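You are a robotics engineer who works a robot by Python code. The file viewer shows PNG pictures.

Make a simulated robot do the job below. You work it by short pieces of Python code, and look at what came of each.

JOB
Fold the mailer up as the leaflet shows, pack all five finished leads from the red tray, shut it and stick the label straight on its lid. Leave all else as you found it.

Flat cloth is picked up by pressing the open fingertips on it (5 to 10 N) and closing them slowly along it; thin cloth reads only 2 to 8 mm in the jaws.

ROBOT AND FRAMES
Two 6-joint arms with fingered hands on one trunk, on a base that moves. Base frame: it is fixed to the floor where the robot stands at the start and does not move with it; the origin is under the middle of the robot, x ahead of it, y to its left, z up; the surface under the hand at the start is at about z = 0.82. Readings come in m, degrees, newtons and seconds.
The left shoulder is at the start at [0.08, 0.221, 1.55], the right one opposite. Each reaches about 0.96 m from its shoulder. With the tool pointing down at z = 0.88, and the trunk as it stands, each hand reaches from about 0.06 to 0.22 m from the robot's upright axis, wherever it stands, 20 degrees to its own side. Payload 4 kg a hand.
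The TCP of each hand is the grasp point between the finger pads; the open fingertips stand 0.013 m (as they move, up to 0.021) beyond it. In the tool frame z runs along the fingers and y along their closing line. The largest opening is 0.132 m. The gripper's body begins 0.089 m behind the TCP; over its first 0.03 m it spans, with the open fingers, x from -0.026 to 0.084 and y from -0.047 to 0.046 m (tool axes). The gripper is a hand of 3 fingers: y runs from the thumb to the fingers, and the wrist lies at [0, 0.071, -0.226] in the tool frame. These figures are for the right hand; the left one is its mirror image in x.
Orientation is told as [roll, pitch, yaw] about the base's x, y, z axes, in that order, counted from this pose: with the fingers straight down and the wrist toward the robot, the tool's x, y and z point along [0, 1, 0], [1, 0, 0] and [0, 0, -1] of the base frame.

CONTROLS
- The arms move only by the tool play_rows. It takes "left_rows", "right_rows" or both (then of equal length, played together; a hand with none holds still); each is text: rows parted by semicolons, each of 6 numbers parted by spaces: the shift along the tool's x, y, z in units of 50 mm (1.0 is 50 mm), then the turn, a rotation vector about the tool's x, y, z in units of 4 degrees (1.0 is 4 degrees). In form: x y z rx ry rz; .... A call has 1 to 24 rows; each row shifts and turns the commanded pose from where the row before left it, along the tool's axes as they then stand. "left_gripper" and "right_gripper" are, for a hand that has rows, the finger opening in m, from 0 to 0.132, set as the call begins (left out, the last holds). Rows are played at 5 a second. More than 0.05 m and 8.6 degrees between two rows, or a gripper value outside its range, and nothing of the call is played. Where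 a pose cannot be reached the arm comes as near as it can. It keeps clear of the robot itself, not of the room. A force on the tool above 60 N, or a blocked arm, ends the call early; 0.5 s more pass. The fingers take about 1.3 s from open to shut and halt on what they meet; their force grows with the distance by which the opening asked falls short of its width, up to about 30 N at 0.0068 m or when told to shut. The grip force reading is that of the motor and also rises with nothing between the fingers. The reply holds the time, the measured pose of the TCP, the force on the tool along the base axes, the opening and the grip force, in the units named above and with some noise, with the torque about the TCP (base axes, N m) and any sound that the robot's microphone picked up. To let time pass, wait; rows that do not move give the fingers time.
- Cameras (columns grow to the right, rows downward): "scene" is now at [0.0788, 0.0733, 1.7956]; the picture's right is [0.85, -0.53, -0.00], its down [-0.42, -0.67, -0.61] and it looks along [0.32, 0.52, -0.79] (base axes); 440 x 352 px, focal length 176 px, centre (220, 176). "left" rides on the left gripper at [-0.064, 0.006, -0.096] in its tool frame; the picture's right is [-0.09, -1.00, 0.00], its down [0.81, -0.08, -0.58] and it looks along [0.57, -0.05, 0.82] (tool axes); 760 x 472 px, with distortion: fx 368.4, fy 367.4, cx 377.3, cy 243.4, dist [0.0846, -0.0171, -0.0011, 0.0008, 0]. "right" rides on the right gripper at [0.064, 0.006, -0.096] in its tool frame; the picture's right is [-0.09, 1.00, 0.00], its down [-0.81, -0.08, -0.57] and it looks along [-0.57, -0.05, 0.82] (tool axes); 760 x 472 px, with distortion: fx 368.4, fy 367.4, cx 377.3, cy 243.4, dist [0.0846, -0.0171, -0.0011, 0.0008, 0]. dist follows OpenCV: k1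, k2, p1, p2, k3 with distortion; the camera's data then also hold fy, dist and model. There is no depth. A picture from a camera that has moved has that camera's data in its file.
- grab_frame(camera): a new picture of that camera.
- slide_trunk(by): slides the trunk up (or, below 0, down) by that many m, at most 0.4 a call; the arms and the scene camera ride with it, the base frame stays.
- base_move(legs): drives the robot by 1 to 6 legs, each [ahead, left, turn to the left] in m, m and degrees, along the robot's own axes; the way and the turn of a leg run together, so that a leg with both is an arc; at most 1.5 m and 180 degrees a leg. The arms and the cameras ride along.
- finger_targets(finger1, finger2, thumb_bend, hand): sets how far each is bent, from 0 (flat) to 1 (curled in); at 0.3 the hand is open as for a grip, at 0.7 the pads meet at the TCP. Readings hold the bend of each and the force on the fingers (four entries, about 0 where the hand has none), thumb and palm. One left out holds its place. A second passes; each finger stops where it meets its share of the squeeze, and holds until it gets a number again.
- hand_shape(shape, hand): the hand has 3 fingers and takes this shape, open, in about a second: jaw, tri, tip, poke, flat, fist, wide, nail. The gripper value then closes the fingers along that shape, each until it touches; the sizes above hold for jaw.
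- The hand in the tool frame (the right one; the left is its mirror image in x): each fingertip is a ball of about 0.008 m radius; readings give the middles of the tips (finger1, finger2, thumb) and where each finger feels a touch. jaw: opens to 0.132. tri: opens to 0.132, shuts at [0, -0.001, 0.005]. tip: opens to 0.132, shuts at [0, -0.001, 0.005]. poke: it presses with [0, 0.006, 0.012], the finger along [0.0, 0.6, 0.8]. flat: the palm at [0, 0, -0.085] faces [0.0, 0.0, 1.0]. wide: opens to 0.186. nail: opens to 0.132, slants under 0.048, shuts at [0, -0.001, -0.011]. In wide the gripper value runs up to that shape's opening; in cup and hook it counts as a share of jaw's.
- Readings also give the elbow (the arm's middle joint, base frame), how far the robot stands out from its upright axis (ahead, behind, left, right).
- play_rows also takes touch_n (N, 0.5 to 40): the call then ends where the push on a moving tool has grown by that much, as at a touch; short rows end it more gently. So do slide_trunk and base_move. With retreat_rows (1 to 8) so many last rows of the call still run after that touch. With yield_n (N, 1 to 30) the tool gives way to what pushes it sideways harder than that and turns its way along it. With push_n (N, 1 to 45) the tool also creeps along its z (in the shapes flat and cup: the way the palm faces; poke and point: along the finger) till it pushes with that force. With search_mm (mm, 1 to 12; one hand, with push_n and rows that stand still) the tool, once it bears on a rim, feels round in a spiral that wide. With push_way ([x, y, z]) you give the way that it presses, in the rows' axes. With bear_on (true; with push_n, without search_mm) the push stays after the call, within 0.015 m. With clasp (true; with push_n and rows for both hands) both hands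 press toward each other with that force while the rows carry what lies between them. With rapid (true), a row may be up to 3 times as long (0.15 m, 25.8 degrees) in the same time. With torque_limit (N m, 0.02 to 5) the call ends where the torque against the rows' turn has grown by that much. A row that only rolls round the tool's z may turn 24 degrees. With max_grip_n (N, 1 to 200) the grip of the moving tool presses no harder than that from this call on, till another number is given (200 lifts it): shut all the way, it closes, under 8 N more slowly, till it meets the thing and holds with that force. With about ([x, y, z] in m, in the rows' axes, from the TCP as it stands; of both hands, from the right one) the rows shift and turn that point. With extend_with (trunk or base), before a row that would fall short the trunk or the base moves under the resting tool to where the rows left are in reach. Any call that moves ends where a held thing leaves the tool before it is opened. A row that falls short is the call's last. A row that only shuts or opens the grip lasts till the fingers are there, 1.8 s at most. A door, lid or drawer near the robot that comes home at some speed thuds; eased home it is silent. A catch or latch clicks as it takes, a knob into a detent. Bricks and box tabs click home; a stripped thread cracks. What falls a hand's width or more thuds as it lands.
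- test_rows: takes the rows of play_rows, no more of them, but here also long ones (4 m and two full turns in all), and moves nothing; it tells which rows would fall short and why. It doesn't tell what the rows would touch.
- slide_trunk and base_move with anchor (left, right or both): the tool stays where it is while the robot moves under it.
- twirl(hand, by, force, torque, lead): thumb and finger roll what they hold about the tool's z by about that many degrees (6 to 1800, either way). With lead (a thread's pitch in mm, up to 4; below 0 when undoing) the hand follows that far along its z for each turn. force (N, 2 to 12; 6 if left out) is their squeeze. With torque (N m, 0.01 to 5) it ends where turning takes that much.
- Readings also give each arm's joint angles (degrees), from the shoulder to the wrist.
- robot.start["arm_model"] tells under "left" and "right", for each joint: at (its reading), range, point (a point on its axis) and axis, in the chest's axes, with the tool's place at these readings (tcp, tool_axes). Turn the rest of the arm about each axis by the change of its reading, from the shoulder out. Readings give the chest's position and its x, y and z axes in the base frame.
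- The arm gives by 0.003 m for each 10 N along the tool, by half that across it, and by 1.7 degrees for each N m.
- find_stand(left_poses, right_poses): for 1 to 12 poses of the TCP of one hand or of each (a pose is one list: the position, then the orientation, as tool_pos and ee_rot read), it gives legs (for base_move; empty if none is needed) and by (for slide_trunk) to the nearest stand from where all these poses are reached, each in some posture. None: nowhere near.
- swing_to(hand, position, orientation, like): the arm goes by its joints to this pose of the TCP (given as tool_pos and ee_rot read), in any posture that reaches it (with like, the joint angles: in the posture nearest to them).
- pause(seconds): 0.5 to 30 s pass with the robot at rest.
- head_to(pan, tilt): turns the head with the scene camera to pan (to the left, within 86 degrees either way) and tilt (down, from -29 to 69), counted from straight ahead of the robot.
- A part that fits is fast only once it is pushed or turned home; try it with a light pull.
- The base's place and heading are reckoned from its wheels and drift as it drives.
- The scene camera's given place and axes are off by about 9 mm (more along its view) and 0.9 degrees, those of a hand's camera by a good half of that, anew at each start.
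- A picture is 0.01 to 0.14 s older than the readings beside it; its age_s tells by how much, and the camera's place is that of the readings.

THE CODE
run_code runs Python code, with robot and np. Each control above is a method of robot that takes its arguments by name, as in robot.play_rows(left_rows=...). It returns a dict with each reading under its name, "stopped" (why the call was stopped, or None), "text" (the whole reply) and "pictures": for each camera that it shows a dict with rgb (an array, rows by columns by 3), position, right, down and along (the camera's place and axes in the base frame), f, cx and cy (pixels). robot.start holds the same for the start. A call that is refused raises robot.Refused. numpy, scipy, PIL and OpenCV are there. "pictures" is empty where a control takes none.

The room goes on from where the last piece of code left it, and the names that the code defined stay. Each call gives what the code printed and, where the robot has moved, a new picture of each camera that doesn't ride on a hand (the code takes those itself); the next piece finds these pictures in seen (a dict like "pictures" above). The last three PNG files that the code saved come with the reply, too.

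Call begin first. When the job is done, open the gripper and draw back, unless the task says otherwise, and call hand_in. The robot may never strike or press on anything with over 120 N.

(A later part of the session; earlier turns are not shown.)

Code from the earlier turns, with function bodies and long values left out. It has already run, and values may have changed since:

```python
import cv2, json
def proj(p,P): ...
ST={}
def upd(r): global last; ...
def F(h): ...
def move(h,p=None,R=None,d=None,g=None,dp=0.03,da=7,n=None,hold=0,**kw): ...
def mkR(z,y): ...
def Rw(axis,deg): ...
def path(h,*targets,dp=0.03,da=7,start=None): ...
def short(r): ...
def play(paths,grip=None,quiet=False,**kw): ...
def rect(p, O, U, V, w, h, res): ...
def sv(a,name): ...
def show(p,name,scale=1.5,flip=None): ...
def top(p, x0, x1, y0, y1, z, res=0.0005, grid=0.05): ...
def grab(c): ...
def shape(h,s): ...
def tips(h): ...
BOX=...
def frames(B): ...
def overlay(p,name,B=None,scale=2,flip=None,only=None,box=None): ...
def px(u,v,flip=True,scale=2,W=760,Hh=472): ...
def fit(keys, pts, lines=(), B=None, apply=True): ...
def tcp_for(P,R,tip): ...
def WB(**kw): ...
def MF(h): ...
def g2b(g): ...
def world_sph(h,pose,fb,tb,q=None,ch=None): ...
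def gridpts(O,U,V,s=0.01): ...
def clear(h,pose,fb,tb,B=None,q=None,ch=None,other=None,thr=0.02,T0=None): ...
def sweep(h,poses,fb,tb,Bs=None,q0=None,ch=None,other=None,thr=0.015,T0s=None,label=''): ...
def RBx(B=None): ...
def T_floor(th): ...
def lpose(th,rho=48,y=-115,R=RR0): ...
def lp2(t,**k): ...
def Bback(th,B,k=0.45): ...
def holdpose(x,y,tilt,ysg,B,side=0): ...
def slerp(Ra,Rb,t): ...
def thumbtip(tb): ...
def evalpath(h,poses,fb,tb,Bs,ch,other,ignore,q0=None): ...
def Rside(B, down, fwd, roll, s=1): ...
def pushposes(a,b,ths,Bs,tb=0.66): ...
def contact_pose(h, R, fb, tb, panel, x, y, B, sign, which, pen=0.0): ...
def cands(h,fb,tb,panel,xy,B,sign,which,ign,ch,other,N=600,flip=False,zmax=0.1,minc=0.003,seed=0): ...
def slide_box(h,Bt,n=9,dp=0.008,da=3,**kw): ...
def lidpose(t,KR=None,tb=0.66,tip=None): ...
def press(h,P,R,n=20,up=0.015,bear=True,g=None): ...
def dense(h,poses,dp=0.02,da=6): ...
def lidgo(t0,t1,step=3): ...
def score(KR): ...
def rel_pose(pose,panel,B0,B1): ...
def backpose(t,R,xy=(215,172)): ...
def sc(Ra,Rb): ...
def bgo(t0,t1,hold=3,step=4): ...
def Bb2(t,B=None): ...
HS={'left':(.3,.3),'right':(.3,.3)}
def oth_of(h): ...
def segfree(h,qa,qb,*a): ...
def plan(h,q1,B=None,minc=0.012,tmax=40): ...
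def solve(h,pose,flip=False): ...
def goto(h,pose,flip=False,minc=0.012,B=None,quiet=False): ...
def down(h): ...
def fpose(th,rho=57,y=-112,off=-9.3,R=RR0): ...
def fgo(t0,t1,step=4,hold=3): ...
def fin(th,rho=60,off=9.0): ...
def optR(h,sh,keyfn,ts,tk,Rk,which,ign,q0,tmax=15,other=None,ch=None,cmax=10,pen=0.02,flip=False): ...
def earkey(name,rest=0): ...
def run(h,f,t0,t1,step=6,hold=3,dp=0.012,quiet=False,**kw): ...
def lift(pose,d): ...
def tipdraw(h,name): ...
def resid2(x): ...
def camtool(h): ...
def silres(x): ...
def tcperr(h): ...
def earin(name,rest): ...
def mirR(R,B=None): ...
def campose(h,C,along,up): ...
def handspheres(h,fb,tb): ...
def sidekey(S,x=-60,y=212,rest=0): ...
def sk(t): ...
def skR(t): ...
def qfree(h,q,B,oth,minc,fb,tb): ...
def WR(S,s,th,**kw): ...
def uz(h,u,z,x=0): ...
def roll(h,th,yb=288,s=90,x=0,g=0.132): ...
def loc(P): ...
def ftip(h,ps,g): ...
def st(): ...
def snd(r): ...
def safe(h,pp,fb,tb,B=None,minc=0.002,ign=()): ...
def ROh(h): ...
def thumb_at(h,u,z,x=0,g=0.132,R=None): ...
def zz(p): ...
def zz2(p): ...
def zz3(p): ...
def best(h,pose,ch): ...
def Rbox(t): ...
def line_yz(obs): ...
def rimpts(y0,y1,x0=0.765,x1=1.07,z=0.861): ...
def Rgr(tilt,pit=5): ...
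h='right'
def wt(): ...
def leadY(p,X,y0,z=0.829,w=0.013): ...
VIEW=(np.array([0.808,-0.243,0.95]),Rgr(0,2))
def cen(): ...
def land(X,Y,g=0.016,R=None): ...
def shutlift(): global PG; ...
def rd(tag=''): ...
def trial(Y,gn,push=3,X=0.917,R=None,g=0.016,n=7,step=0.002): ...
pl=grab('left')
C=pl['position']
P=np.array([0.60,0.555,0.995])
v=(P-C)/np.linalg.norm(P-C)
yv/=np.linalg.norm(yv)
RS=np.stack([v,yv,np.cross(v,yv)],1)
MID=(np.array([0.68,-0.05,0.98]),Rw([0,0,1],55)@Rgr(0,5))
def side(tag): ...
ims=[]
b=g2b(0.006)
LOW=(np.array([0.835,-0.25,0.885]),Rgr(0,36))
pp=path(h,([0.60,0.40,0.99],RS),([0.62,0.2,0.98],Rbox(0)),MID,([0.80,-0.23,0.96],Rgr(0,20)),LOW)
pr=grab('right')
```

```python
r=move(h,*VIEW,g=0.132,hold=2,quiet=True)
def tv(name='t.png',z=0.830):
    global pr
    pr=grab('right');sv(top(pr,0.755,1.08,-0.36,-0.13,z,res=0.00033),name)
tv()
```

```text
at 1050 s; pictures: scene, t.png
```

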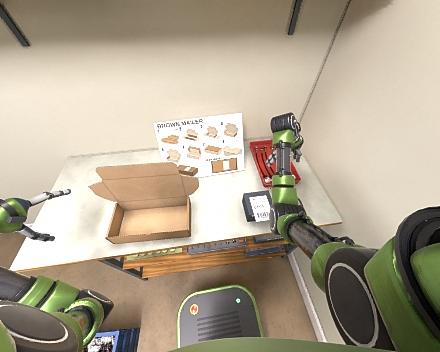

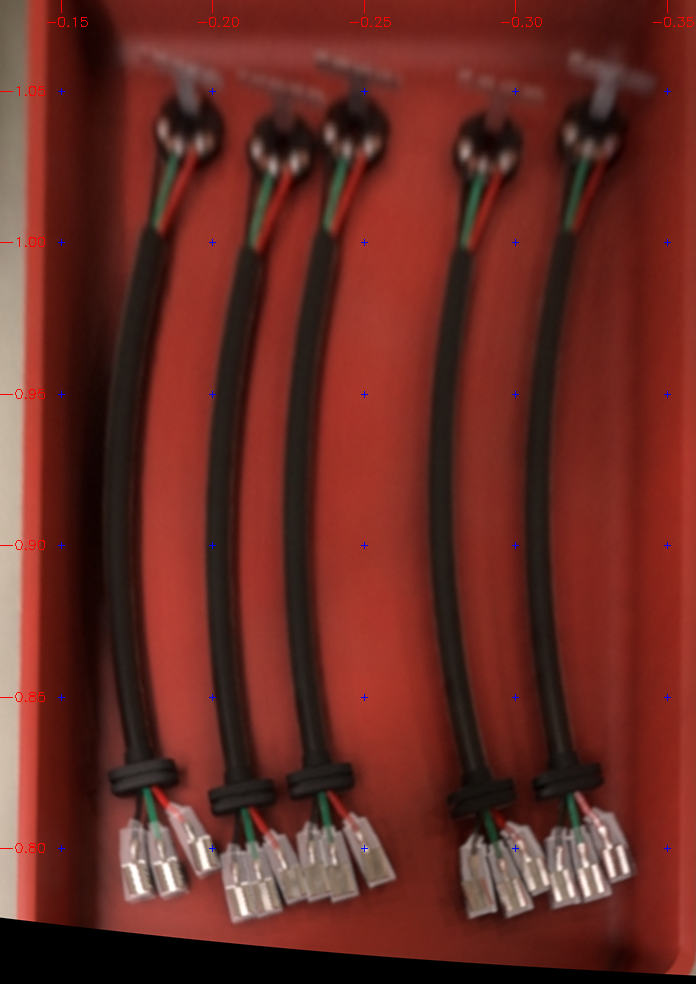

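```python
RC=Rw([0,0,1],11)@Rgr(-1.5,0)
r=move(h,[0.842,-0.283,0.88],RC,g=0.015,hold=4,quiet=True)
r=move(h,[0.842,-0.283,0.853],RC,dp=0.015,hold=2,quiet=True)
c=cen();print(c)
r=move(h,d=[0.842-c[0],-0.2825-c[1],-0.024],dp=0.003,touch_n=1.5,quiet=True)
r=move(h,hold=4,push_n=2,quiet=True);rd('landed')
r=move(h,g=0.0,hold=8,push_n=2,max_grip_n=3,quiet=True);rd('shut')
pr=grab('right');show(pr,'r.png',2)
for i in range(5):
    r=move(h,d=[0,0,0.003],n=1,quiet=True);rd(i)
    if r['stopped'] or 'right_touch' not in last: break
pr=grab('right');show(pr,'r2.png',2)
```

```text
[ 0.8433 -0.2843  0.8484]
!! stopped in row 8 (right hand): the force on the tool changed by as much as was asked; the commanded pose now lies on the row's line, as far along as the tool got
landed z 0.8393 tips [[14.6, 4.8], [15.4, 5.2], [-17.0, 4.4]] touch None ff [0.0, 0.1, 0.1, 0.1, 0.2, 0.1] gf 0.0 Fz 0.0
shut z 0.8396 tips [[7.2, 6.5], [8.5, 6.7], [-11.0, 3.6]] touch [[2.0, 7.2], [2.0, 8.8], [-4.3, 8.2]] ff [1.8, 1.8, 0.0, 0.0, 3.1, 0.0] gf 3.2 Fz 2.8
0 z 0.8407 tips [[6.6, 5.1], [6.5, 5.2], [-10.1, 3.2]] touch [[0.9, 10.3], [0.9, 10.2], [-5.7, 9.2]] ff [0.4, 0.5, 0.1, 0.1, 0.9, 0.1] gf 3.1 Fz 0.8
!! stopped in row 1 (right hand): the held thing left the tool; the commanded pose is now the measured one
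1 z 0.8434 tips [[4.0, 4.0], [4.8, 6.1], [-8.5, 3.0]] touch None ff [0.0, 0.0, 0.0, 0.0, 0.0, 0.0] gf 3.3 Fz -0.2
at 1061 s; pictures: scene, r.png, r2.png
```

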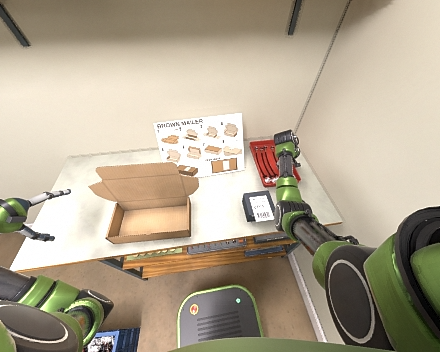

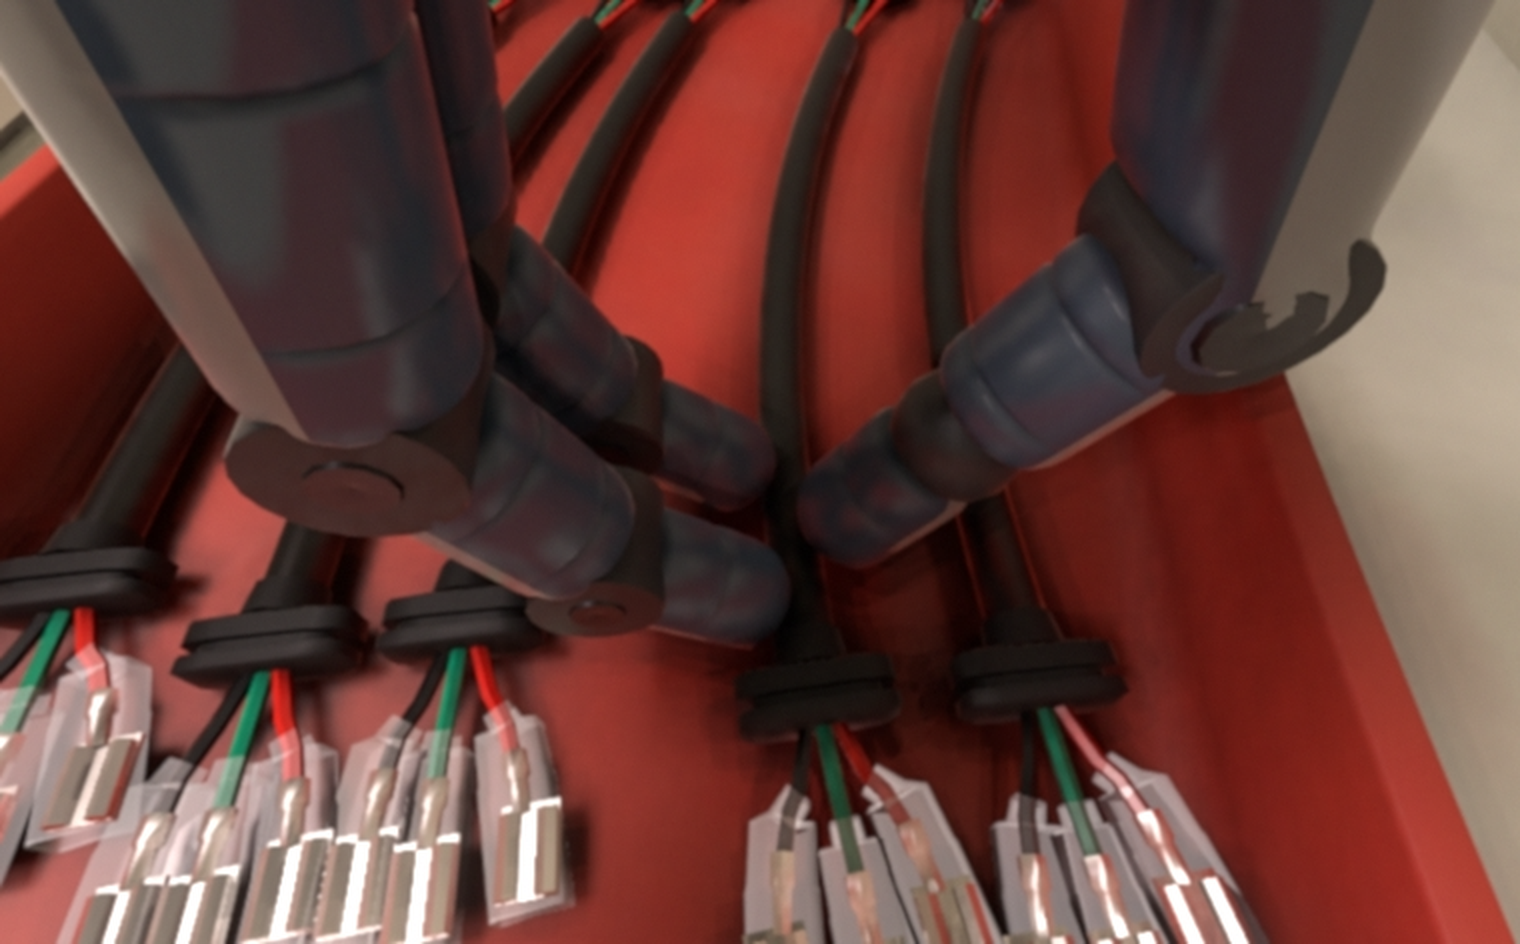

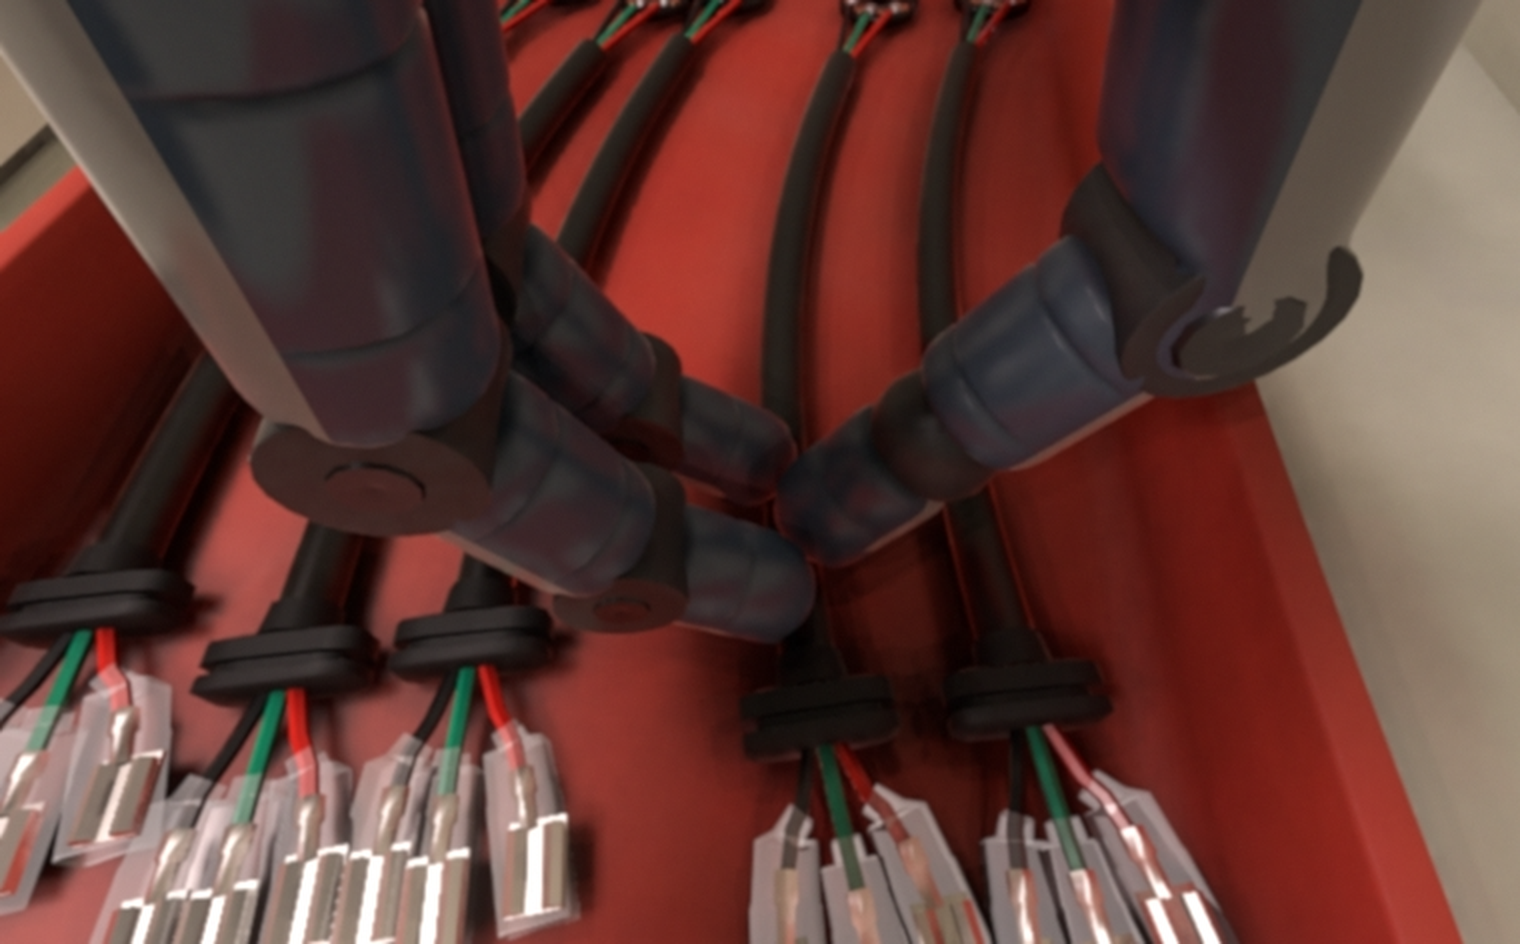

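```python
r=move(h,[0.83,-0.25,0.90],Rgr(0,0),g=0.1,dp=0.02,quiet=True,max_grip_n=200)
r=move(h,hold=2,quiet=True)
r=upd(robot.finger_targets(hand=h,thumb_bend=0.45));r=upd(robot.finger_targets(hand=h,finger1=0.9,finger2=0.9));print(tips(h))
TT=tips(h)[2].copy();RP=Rgr(0,0)
def probe(X,Y,z0=0.853,n=1.0):
    r=move(h,np.array([X,Y,z0])-RP@TT,RP,dp=0.015,hold=2,quiet=True)
    t=wt()[2]
    r=move(h,d=[X-t[0],Y-t[1],0.828-z0],dp=0.002,touch_n=n,quiet=True)
    r=move(h,hold=4,push_n=1.5,quiet=True)
    tc=last.get('right_touch');print((X,Y),wt()[2],tc and tc[2] and (ST[h][0]+ST[h][1]@np.array(tc[2])).round(4),last['right_finger forces'])
def unprobe(): move(h,d=[0,0,0.018],dp=0.01,quiet=True)
probe(0.835,-0.257);unprobe()
probe(0.818,-0.284);pr=grab('right');show(pr,'r.png',2);unprobe()
probe(0.86,-0.281);unprobe()
```

```text
[[ 0.0127 -0.0106 -0.0142]
 [-0.0121 -0.0114 -0.0138]
 [ 0.     -0.051   0.0031]]
!! stopped in row 13 (right hand): the force on the tool changed by as much as was asked; the commanded pose now lies on the row's line, as far along as the tool got
(0.835, -0.257) [ 0.8341 -0.2559  0.8324] [ 0.8353 -0.2599  0.8235] [0.0, 0.1, 0.0, 0.0, 1.7, 0.1]
!! stopped in row 9 (right hand): the force on the tool changed by as much as was asked; the commanded pose now lies on the row's line, as far along as the tool got
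(0.818, -0.284) [ 0.817  -0.2817  0.8419] [ 0.8224 -0.2867  0.8318] [0.0, 0.0, 0.0, 0.1, 1.9, 0.0]
!! stopped in row 9 (right hand): the force on the tool changed by as much as was asked; the commanded pose now lies on the row's line, as far along as the tool got
(0.86, -0.281) [ 0.8604 -0.2789  0.8386] [ 0.8582 -0.2818  0.8313] [0.0, 0.0, 0.0, 0.0, 3.6, 0.0]
at 1083 s; pictures: scene, r.png
```

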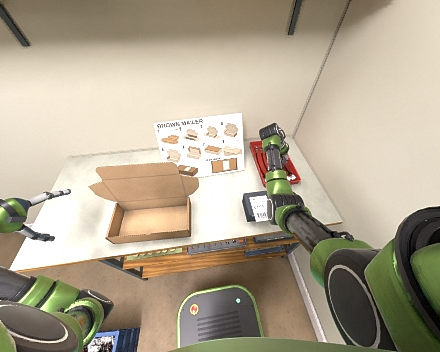

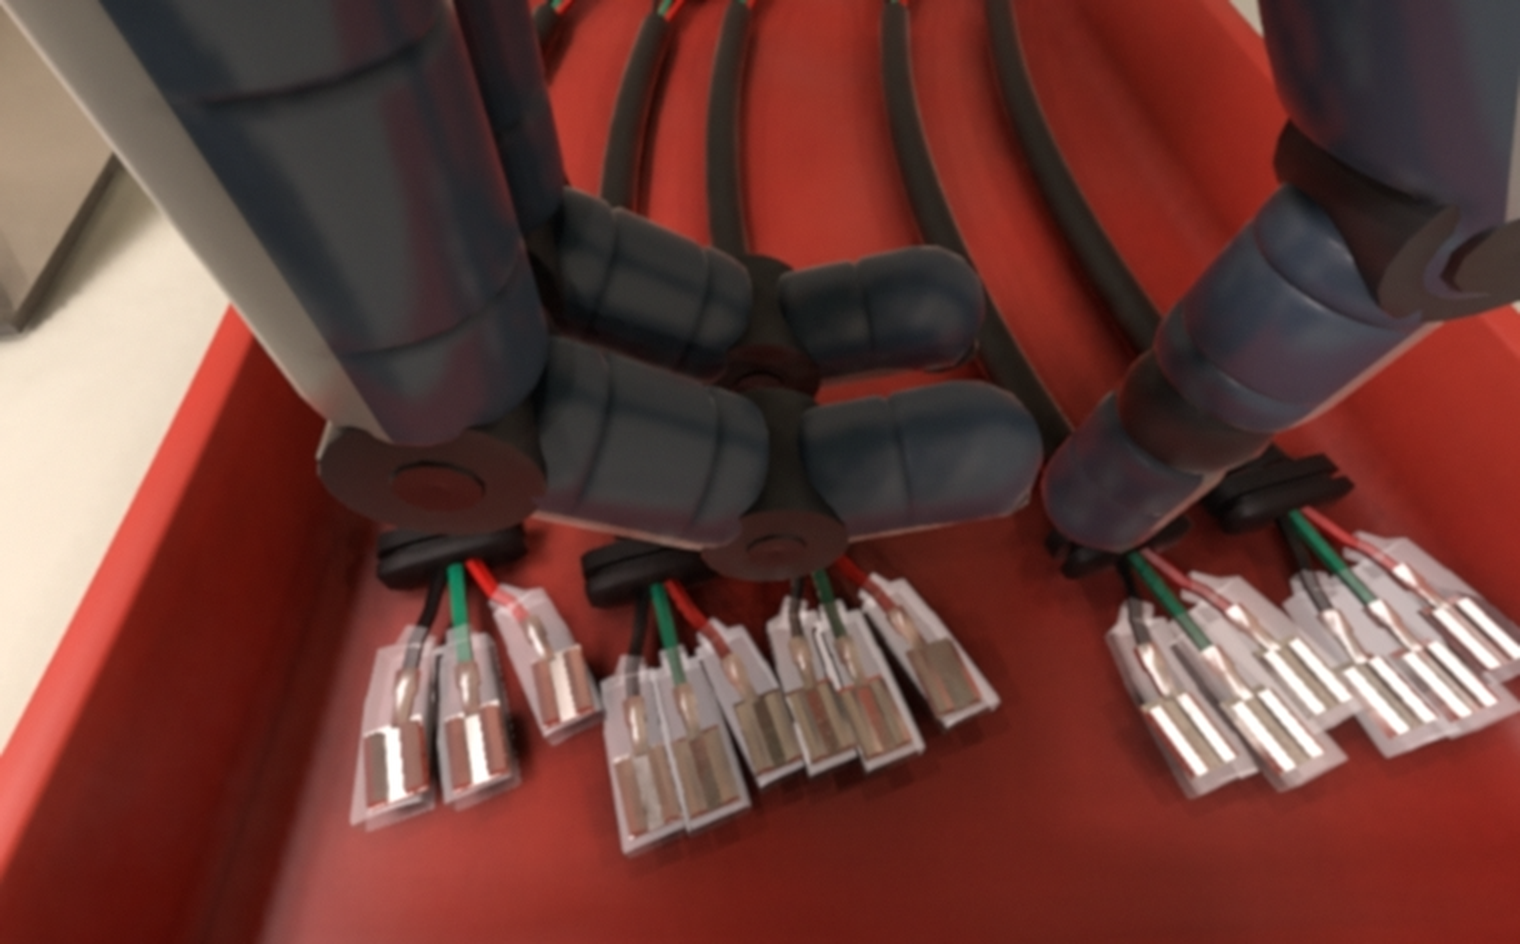

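```python
def tpush(P0,P1,R=None,n=4):
    R=RP if R is None else R
    r=move(h,np.array([P0[0],P0[1],0.853])-R@TT,R,dp=0.015,hold=2,quiet=True)
    t=wt()[2]
    r=move(h,d=[P0[0]-t[0],P0[1]-t[1],-0.025],dp=0.003,touch_n=1.2,quiet=True);t=wt()[2];print('down',t)
    r=move(h,d=[0,0,0.001],n=1,quiet=True)
    r=move(h,d=[P1[0]-t[0],P1[1]-t[1],0],dp=0.003,touch_n=n,hold=1,quiet=True);print('pushed',wt()[2],F(h))
    r=move(h,d=[0,0,0.025],dp=0.012,quiet=True)
tpush((0.845,-0.2985),(0.845,-0.2855))
r=move(h,*VIEW,g=0.132,hold=2,quiet=True);tv()
```

```text
!! stopped in row 9 (right hand): the force on the tool changed by as much as was asked; the commanded pose now lies on the row's line, as far along as the tool got
down [ 0.8454 -0.2998  0.8324]
pushed [ 0.8463 -0.2831  0.8341] [-0.3975 -1.0305  0.4   ]
at 1091 s; pictures: scene, t.png
```

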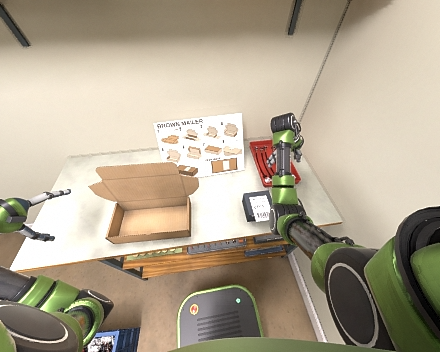

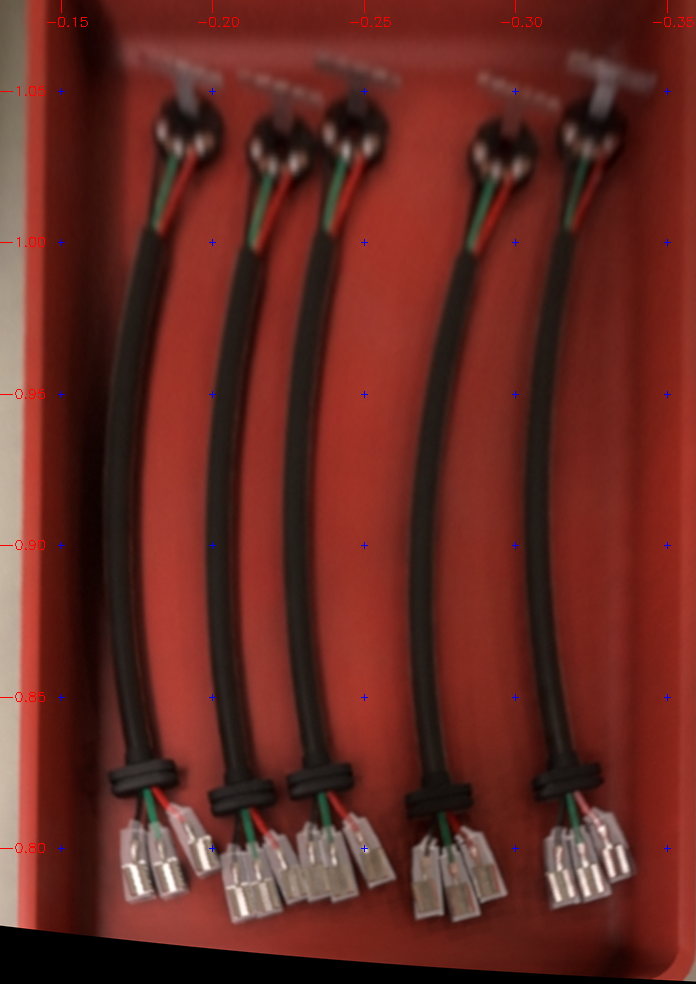

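```python
def gland(G,ang,g=0.025):
    global RC
    RC=Rw([0,0,1],ang-17.5)@Rgr(-1.5,0)
    P=np.array([G[0],G[1],0])-RC[:,0]*0.006
    r=move(h,[P[0],P[1],0.88],RC,g=g,hold=3,quiet=True)
    r=move(h,[P[0],P[1],0.856],RC,dp=0.012,hold=2,quiet=True)
    return P
P=gland((0.816,-0.275),7)
pr=grab('right');print(wt())
a=top(pr,0.78,0.87,-0.335,-0.215,0.832,res=0.00012,grid=0.01)
for t in wt(): cv2.circle(a,(int((-0.215-t[1])/0.00012),int((0.87-t[0])/0.00012)),int(0.0078/0.00012),(0,255,255),1)
sv(a,'t.png')
```

```text
[[ 0.8137 -0.2528  0.8504]
 [ 0.8359 -0.2575  0.8491]
 [ 0.8172 -0.2956  0.8486]]
at 1094 s; pictures: scene, t.png
```

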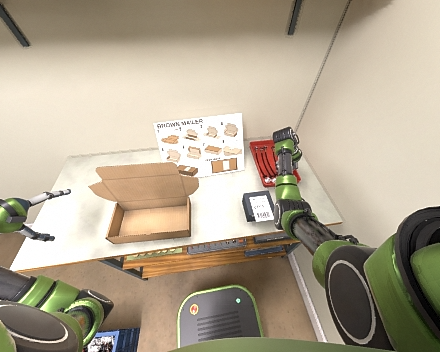

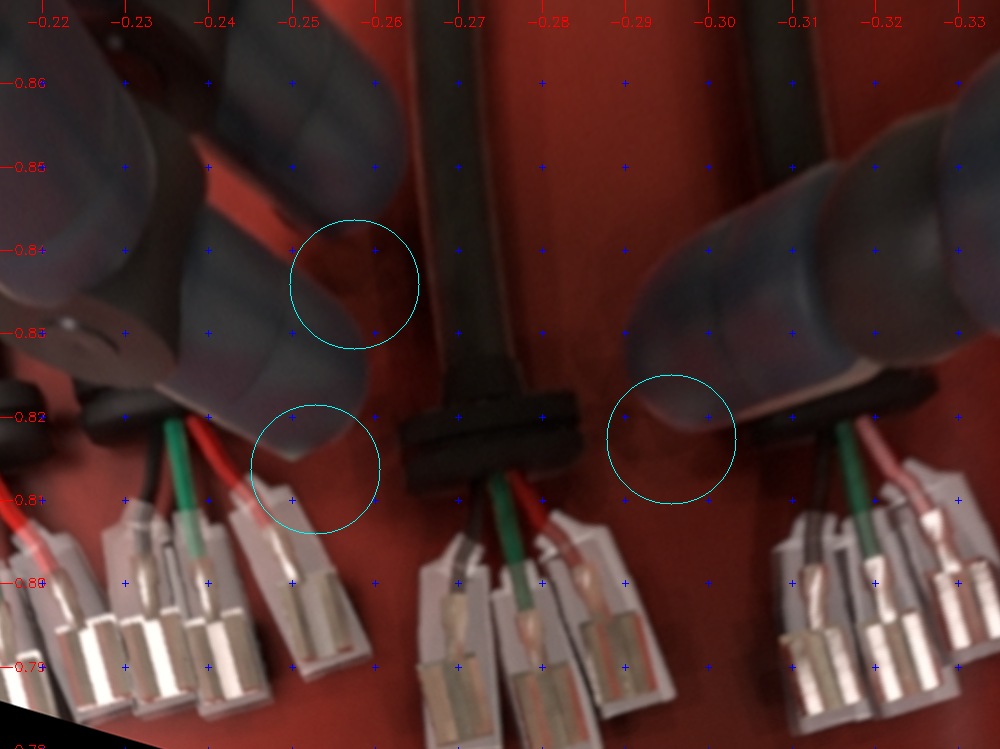

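```python
r=move(h,d=[0.0015,-0.0005,-0.026],dp=0.003,touch_n=1.5,quiet=True)
r=move(h,hold=4,push_n=2,quiet=True);rd('landed');print(wt())
r=move(h,g=0.0,hold=8,push_n=2,max_grip_n=8,quiet=True);rd('shut');print(wt())
pr=grab('right');show(pr,'r.png',2)
for i in range(5):
    r=move(h,d=[0,0,0.003],n=1,quiet=True);rd(i)
    if r['stopped'] or 'right_touch' not in last: break
pr=grab('right');show(pr,'r2.png',2)
```

```text
!! stopped in row 8 (right hand): the force on the tool changed by as much as was asked; the commanded pose now lies on the row's line, as far along as the tool got
landed z 0.8404 tips [[20.2, 4.0], [19.6, 5.3], [-22.6, 4.5]] touch [None, None, [-23.0, 15.1]] ff [0.1, 0.1, 0.0, 0.0, 1.9, 0.0] gf 0.1 Fz 1.4
[[ 0.8147 -0.2535  0.8369]
 [ 0.837  -0.2581  0.8357]
 [ 0.8178 -0.2975  0.8353]]
shut z 0.8396 tips [[14.5, 5.3], [14.7, 4.6], [-15.4, 4.5]] touch [[10.4, 8.9], [8.8, 9.5], [-11.5, 8.3]] ff [2.6, 1.7, 0.0, 0.0, 4.4, 0.0] gf 5.3 Fz 1.4
[[ 0.8131 -0.2597  0.8347]
 [ 0.8364 -0.2637  0.8354]
 [ 0.8188 -0.2911  0.8347]]
0 z 0.8424 tips [[12.1, 5.4], [11.5, 4.2], [-12.2, 3.0]] touch [[9.1, 11.6], [9.2, 13.1], [-11.0, 12.1]] ff [1.4, 0.4, 0.1, 0.1, 2.3, 0.0] gf 5.6 Fz 1.2
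1 z 0.8452 tips [[9.4, 4.3], [10.5, 3.4], [-8.7, 2.0]] touch None ff [0.0, 0.0, 0.1, 0.0, 0.2, 0.1] gf 6.1 Fz 0.0
at 1101 s; pictures: scene, r.png, r2.png
```

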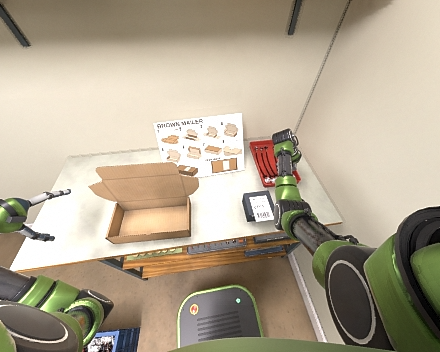

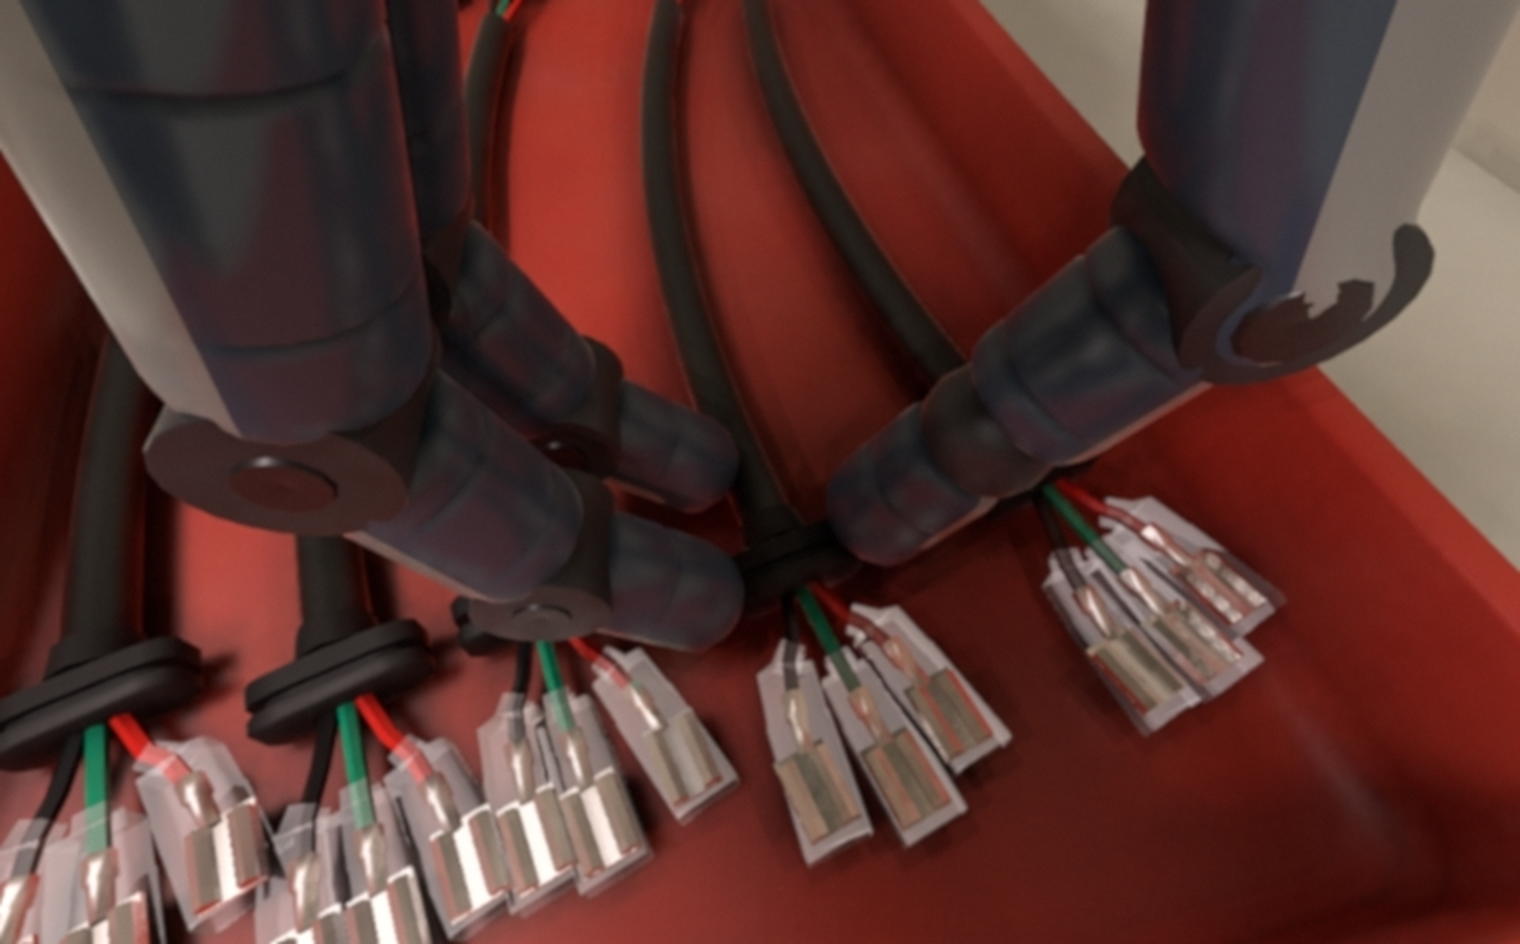

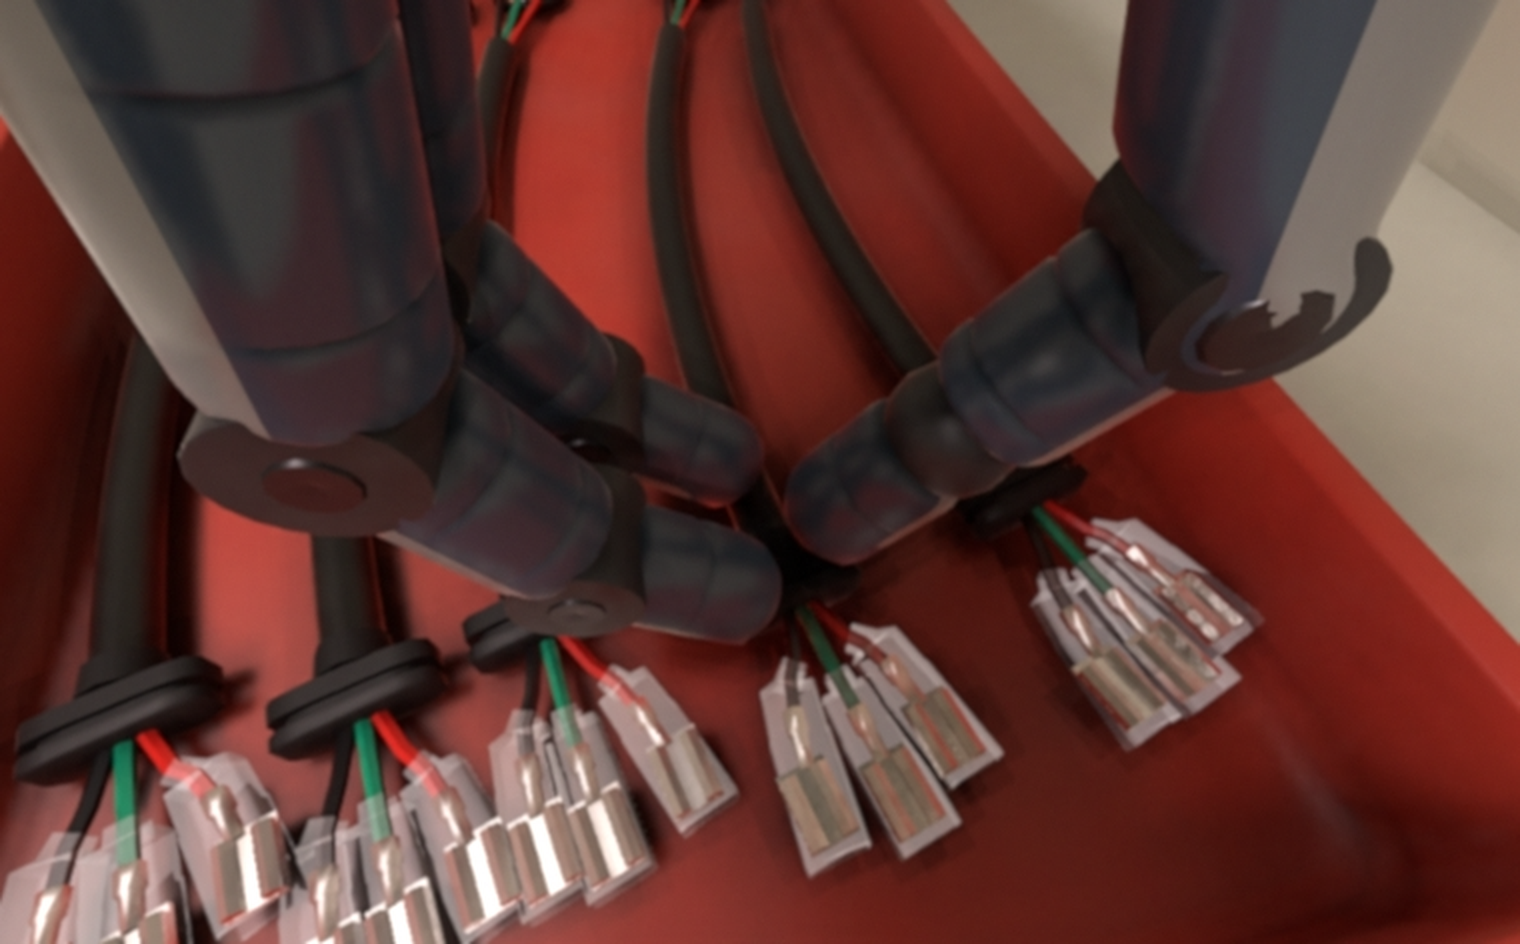

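```python
r=move(h,[0.82,-0.24,0.90],Rgr(0,0),g=0.1,dp=0.02,quiet=True,max_grip_n=200)
r=move(h,hold=2,quiet=True)
r=upd(robot.finger_targets(hand=h,thumb_bend=0.45));r=upd(robot.finger_targets(hand=h,finger1=0.9,finger2=0.9))
TT=tips(h)[2].copy();RP=Rgr(0,-6)
probe(0.797,-0.280);p1=grab('right');unprobe()
probe(0.786,-0.279);p2=grab('right');unprobe()
probe(0.835,-0.292);unprobe()
show(p1,'r.png',1.5);show(p2,'r2.png',1.5)
```

```text
!! stopped in row 9 (right hand): the force on the tool changed by as much as was asked; the commanded pose now lies on the row's line, as far along as the tool got
(0.797, -0.28) [ 0.7972 -0.2784  0.8404] [ 0.8007 -0.2818  0.8312] [0.0, 0.0, 0.0, 0.1, 1.8, 0.1]
!! stopped in row 9 (right hand): the force on the tool changed by as much as was asked; the commanded pose now lies on the row's line, as far along as the tool got
(0.786, -0.279) [ 0.7869 -0.2751  0.8416] [ 0.7891 -0.2771  0.8318] [0.0, 0.1, 0.0, 0.0, 0.9, 0.0]
!! stopped in row 12 (right hand): the force on the tool changed by as much as was asked; the commanded pose now lies on the row's line, as far along as the tool got
(0.835, -0.292) [ 0.8352 -0.291   0.8339] [ 0.8392 -0.2957  0.8239] [0.0, 0.1, 0.0, 0.0, 3.7, 0.0]
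at 1124 s; pictures: scene, r.png, r2.png
```

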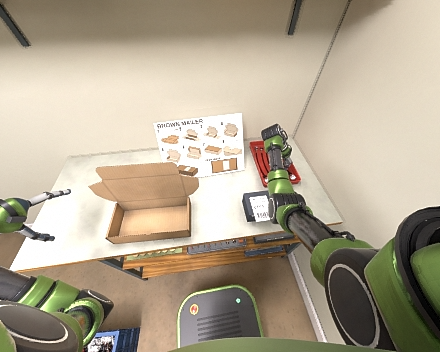

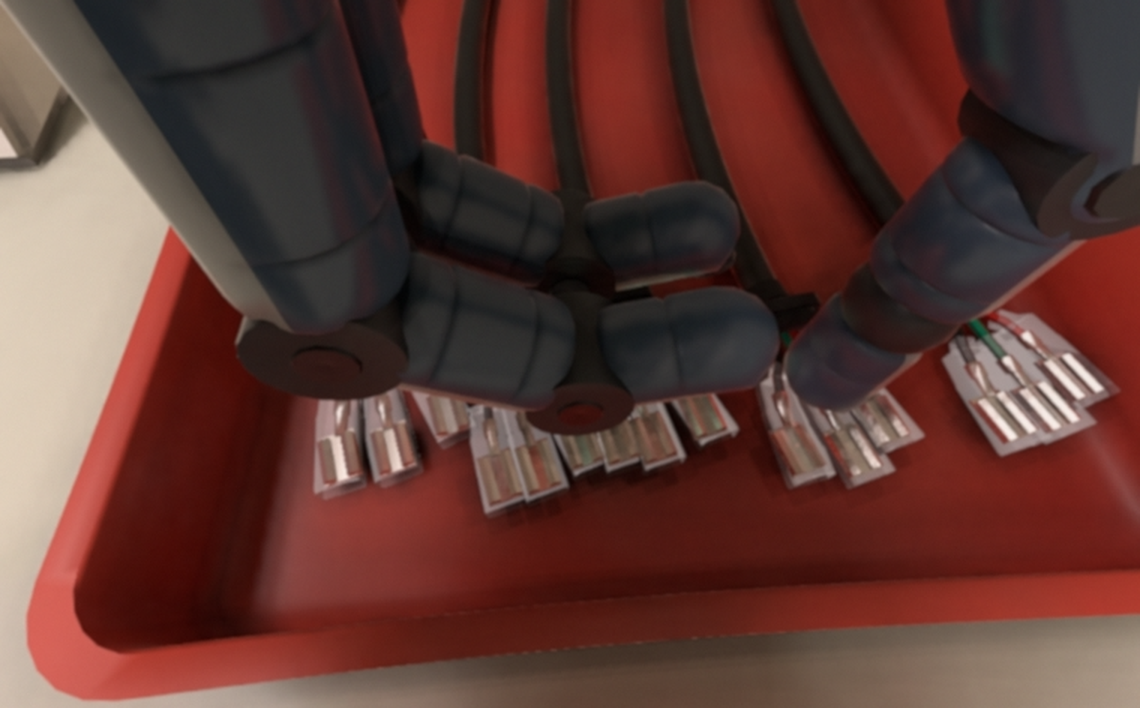

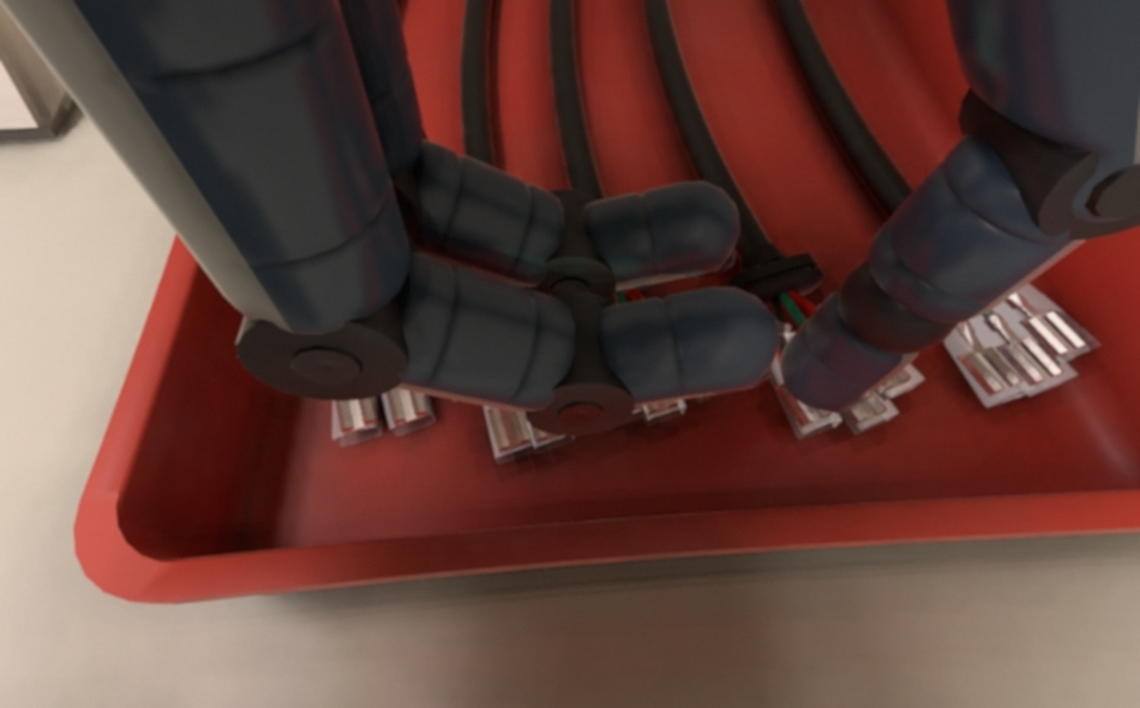

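```python
r=move(h,[0.84,-0.25,0.93],Rgr(0,0),g=0.1,dp=0.02,quiet=True)
def ft(**k):
    r=upd(robot.finger_targets(hand=h,**k));short(r);return r
ft(finger1=0.5,finger2=0.5)
for tb in (0.72,0.76,0.79,0.82,0.85):
    ft(thumb_bend=tb);print(tb,(tips(h)[2]*1000).round(1),last['right_bend'])
ft(thumb_bend=0.79);print((tips(h)[2]*1000).round(1))
for fb in (0.54,0.57,0.60):
    ft(finger1=fb,finger2=fb);print(fb,(tips(h)[:2]*1000).round(1).tolist())
RLf=lambda rho,yaw=0,pit=0: Rw([0,0,1],yaw)@Rw([1,0,0],-rho)@Rw([0,1,0],-pit)@mkR([0,0,-1],[0,-1,0])
for X in (0.82,0.85,0.88,0.917):
  for yaw in (0,10,25):
    x=best(h,(np.array([X,-0.26,0.835]),RLf(25,yaw)),None);print(X,yaw,x and (x[0].round(0),round(x[1])))
```

```text
0.72 [ 0.7 -6.6  3.7] [0.5, 0.5, 0.72]
0.76 [ 0.5 -0.3  0.3] [0.5, 0.5, 0.76]
0.79 [-0.1  2.7 -2.8] [0.5, 0.5, 0.79]
0.82 [-0.2  8.3 -5.8] [0.5, 0.5, 0.82]
0.85 [-0.1 12.1 -7.7] [0.5, 0.5, 0.85]
[-0.3  4.1 -2. ]
0.54 [[11.3, 35.9, 5.0], [-12.2, 35.3, 6.7]]
0.57 [[11.2, 31.0, 4.3], [-11.7, 31.3, 6.0]]
0.6 [[11.3, 23.8, 4.9], [-12.1, 23.7, 6.7]]
0.82 0 (array([  17.,   34.,   69.,   15., -107.,   77.]), 8)
0.82 10 (array([  17.,   33.,   70.,   14., -110.,   67.]), 5)
0.82 25 (array([  18.,   32.,   72.,   12., -114.,   52.]), 1)
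0.85 0 (array([  16.,   39.,   59.,   15., -102.,   77.]), 13)
0.85 10 (array([  16.,   38.,   61.,   14., -106.,   67.]), 9)
0.85 25 (array([  17.,   37.,   64.,   12., -110.,   52.]), 5)
0.88 0 (array([ 15.,  46.,  47.,  15., -97.,  76.]), 18)
0.88 10 (array([  16.,   45.,   50.,   14., -100.,   67.]), 15)
0.88 25 (array([  16.,   43.,   53.,   12., -105.,   52.]), 10)
0.917 0 (array([ 15.,  63.,  14.,  15., -81.,  73.]), 12)
0.917 10 (array([ 15.,  57.,  25.,  14., -89.,  65.]), 23)
0.917 25 (array([ 15.,  54.,  32.,  11., -96.,  50.]), 19)
at 1134 s; pictures: scene
```

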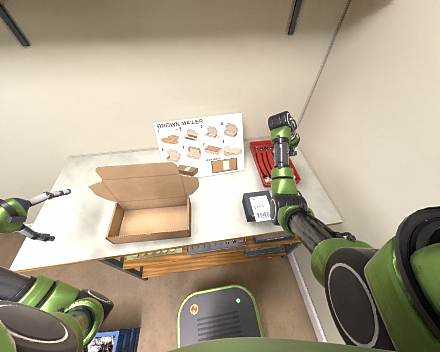

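```python
ft(finger1=0.55,finger2=0.55,thumb_bend=0.76);ft(thumb_bend=0.81);TH_=tips(h)[2].copy();print(tips(h))
HS['right']=(0.55,0.74)
goto(h,(np.array([0.86,-0.255,0.93]),RLf(20,0,16)))
pr=grab('right');show(pr,'r.png',2)
```

```text
[[ 0.012   0.0318  0.0052]
 [-0.0112  0.032   0.0058]
 [ 0.0005  0.0055 -0.0044]]
right n 28 min [ 0.8507 -0.2676  0.9268] max [ 0.9406 -0.227   0.9565]
right p [ 0.8606 -0.2547  0.9299] rpy [ 16.1 -19.9 -90. ] F [ 0.5 -0.1 -0.4] gap 0.0151 gf 0.0 ff [0.0, 0.0, 0.1, 0.0, 0.0, 0.0] q [19.9, 34.5, 0.0, 83.3, 25.6, -110.4, 72.9]
at 1143 s; pictures: scene, r.png
```

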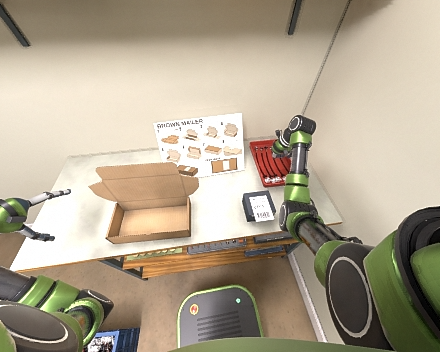

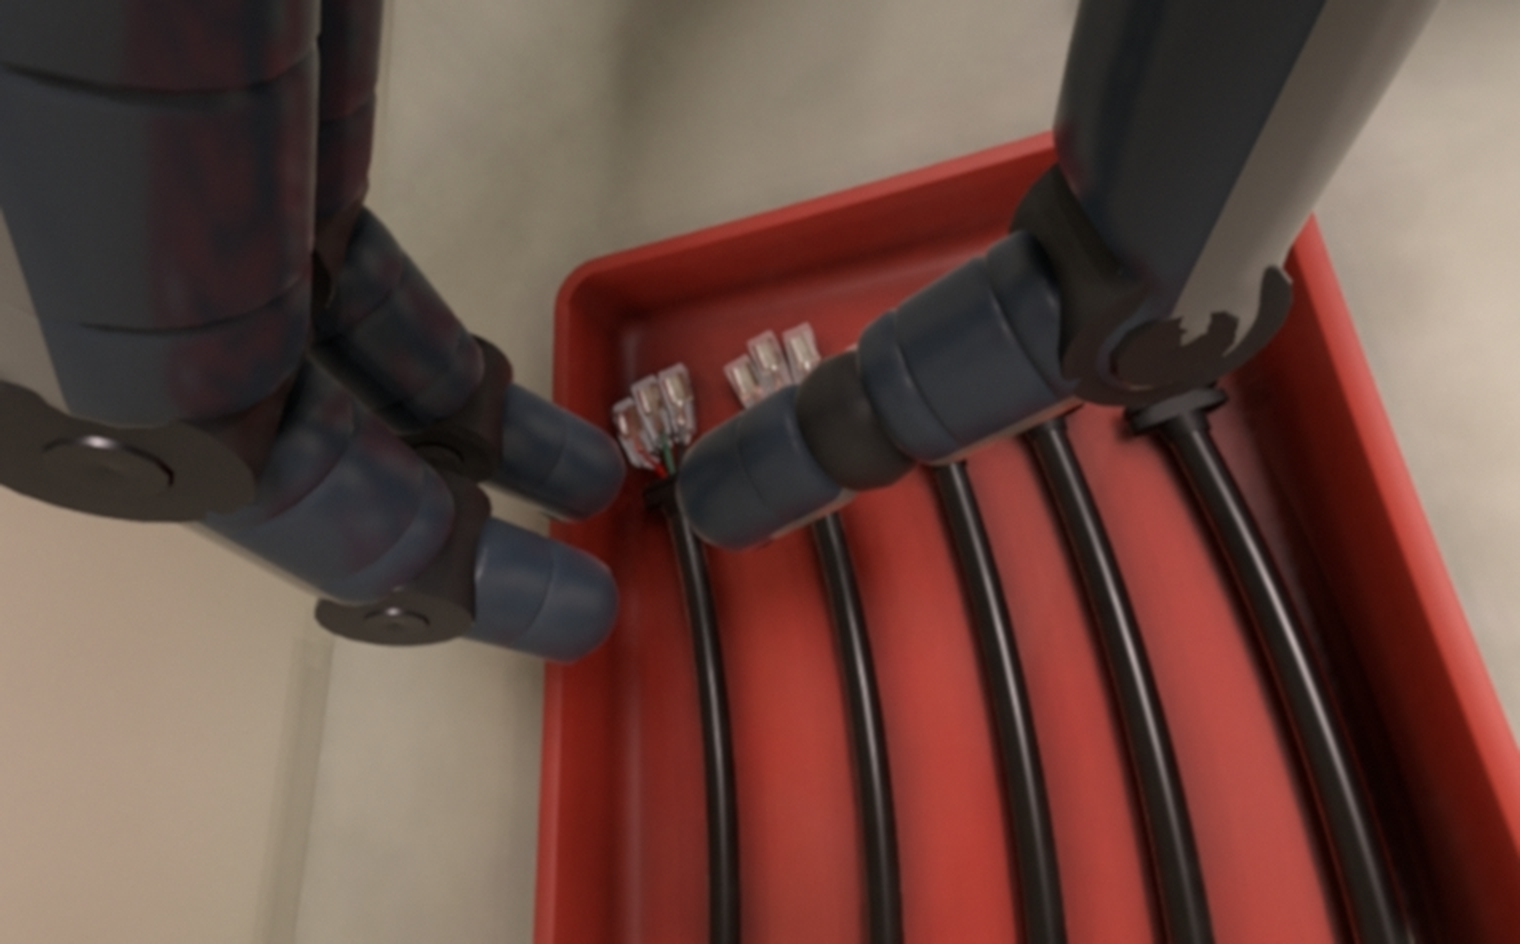

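```python
def rdw(tag=''):
    tc=last.get(h+'_touch');P,R=ST[h]
    print(tag,'tips',(wt()*1000).round(1).tolist(),'touch',tc and [None if x is None else ((P+R@np.array(x))*1000).round(1).tolist() for x in tc],'ff',last[h+'_finger forces'][:5],'F',F(h).round(1))
def tland(X,Y,R,side=1,off=0.0125):
    T=np.array([X,Y+side*off,0.85])
    r=move(h,T+[0,0,0.015]-R@TH_,R,dp=0.02,quiet=True)
    r=move(h,T-R@TH_,R,dp=0.012,hold=2,quiet=True)
    p=grab('right');y=leadY(p,X+0.025,Y);print('lead',y)
    t=wt()[2]
    r=move(h,d=[T[0]-t[0],T[1]-t[1],-0.022],dp=0.003,touch_n=1.5,quiet=True)
    r=move(h,hold=5,push_n=3,push_way=down(h),quiet=True);rdw('landed')
tland(0.86,-0.271,RLf(24,4))
pr=grab('right');show(pr,'r.png',2)
```

```text
lead (-0.267, 0.0075)
!! stopped in row 7 (right hand): the force on the tool changed by as much as was asked; the commanded pose now lies on the row's line, as far along as the tool got
landed tips [[874.9, -286.1, 837.9], [851.8, -288.1, 837.3], [861.7, -259.7, 835.8]] touch [None, None, [858.8, -231.8, 833.8]] ff [0.0, 0.0, 0.0, 0.1, 5.3] F [-0.  -1.1  3.6]
at 1149 s; pictures: scene, r.png
```

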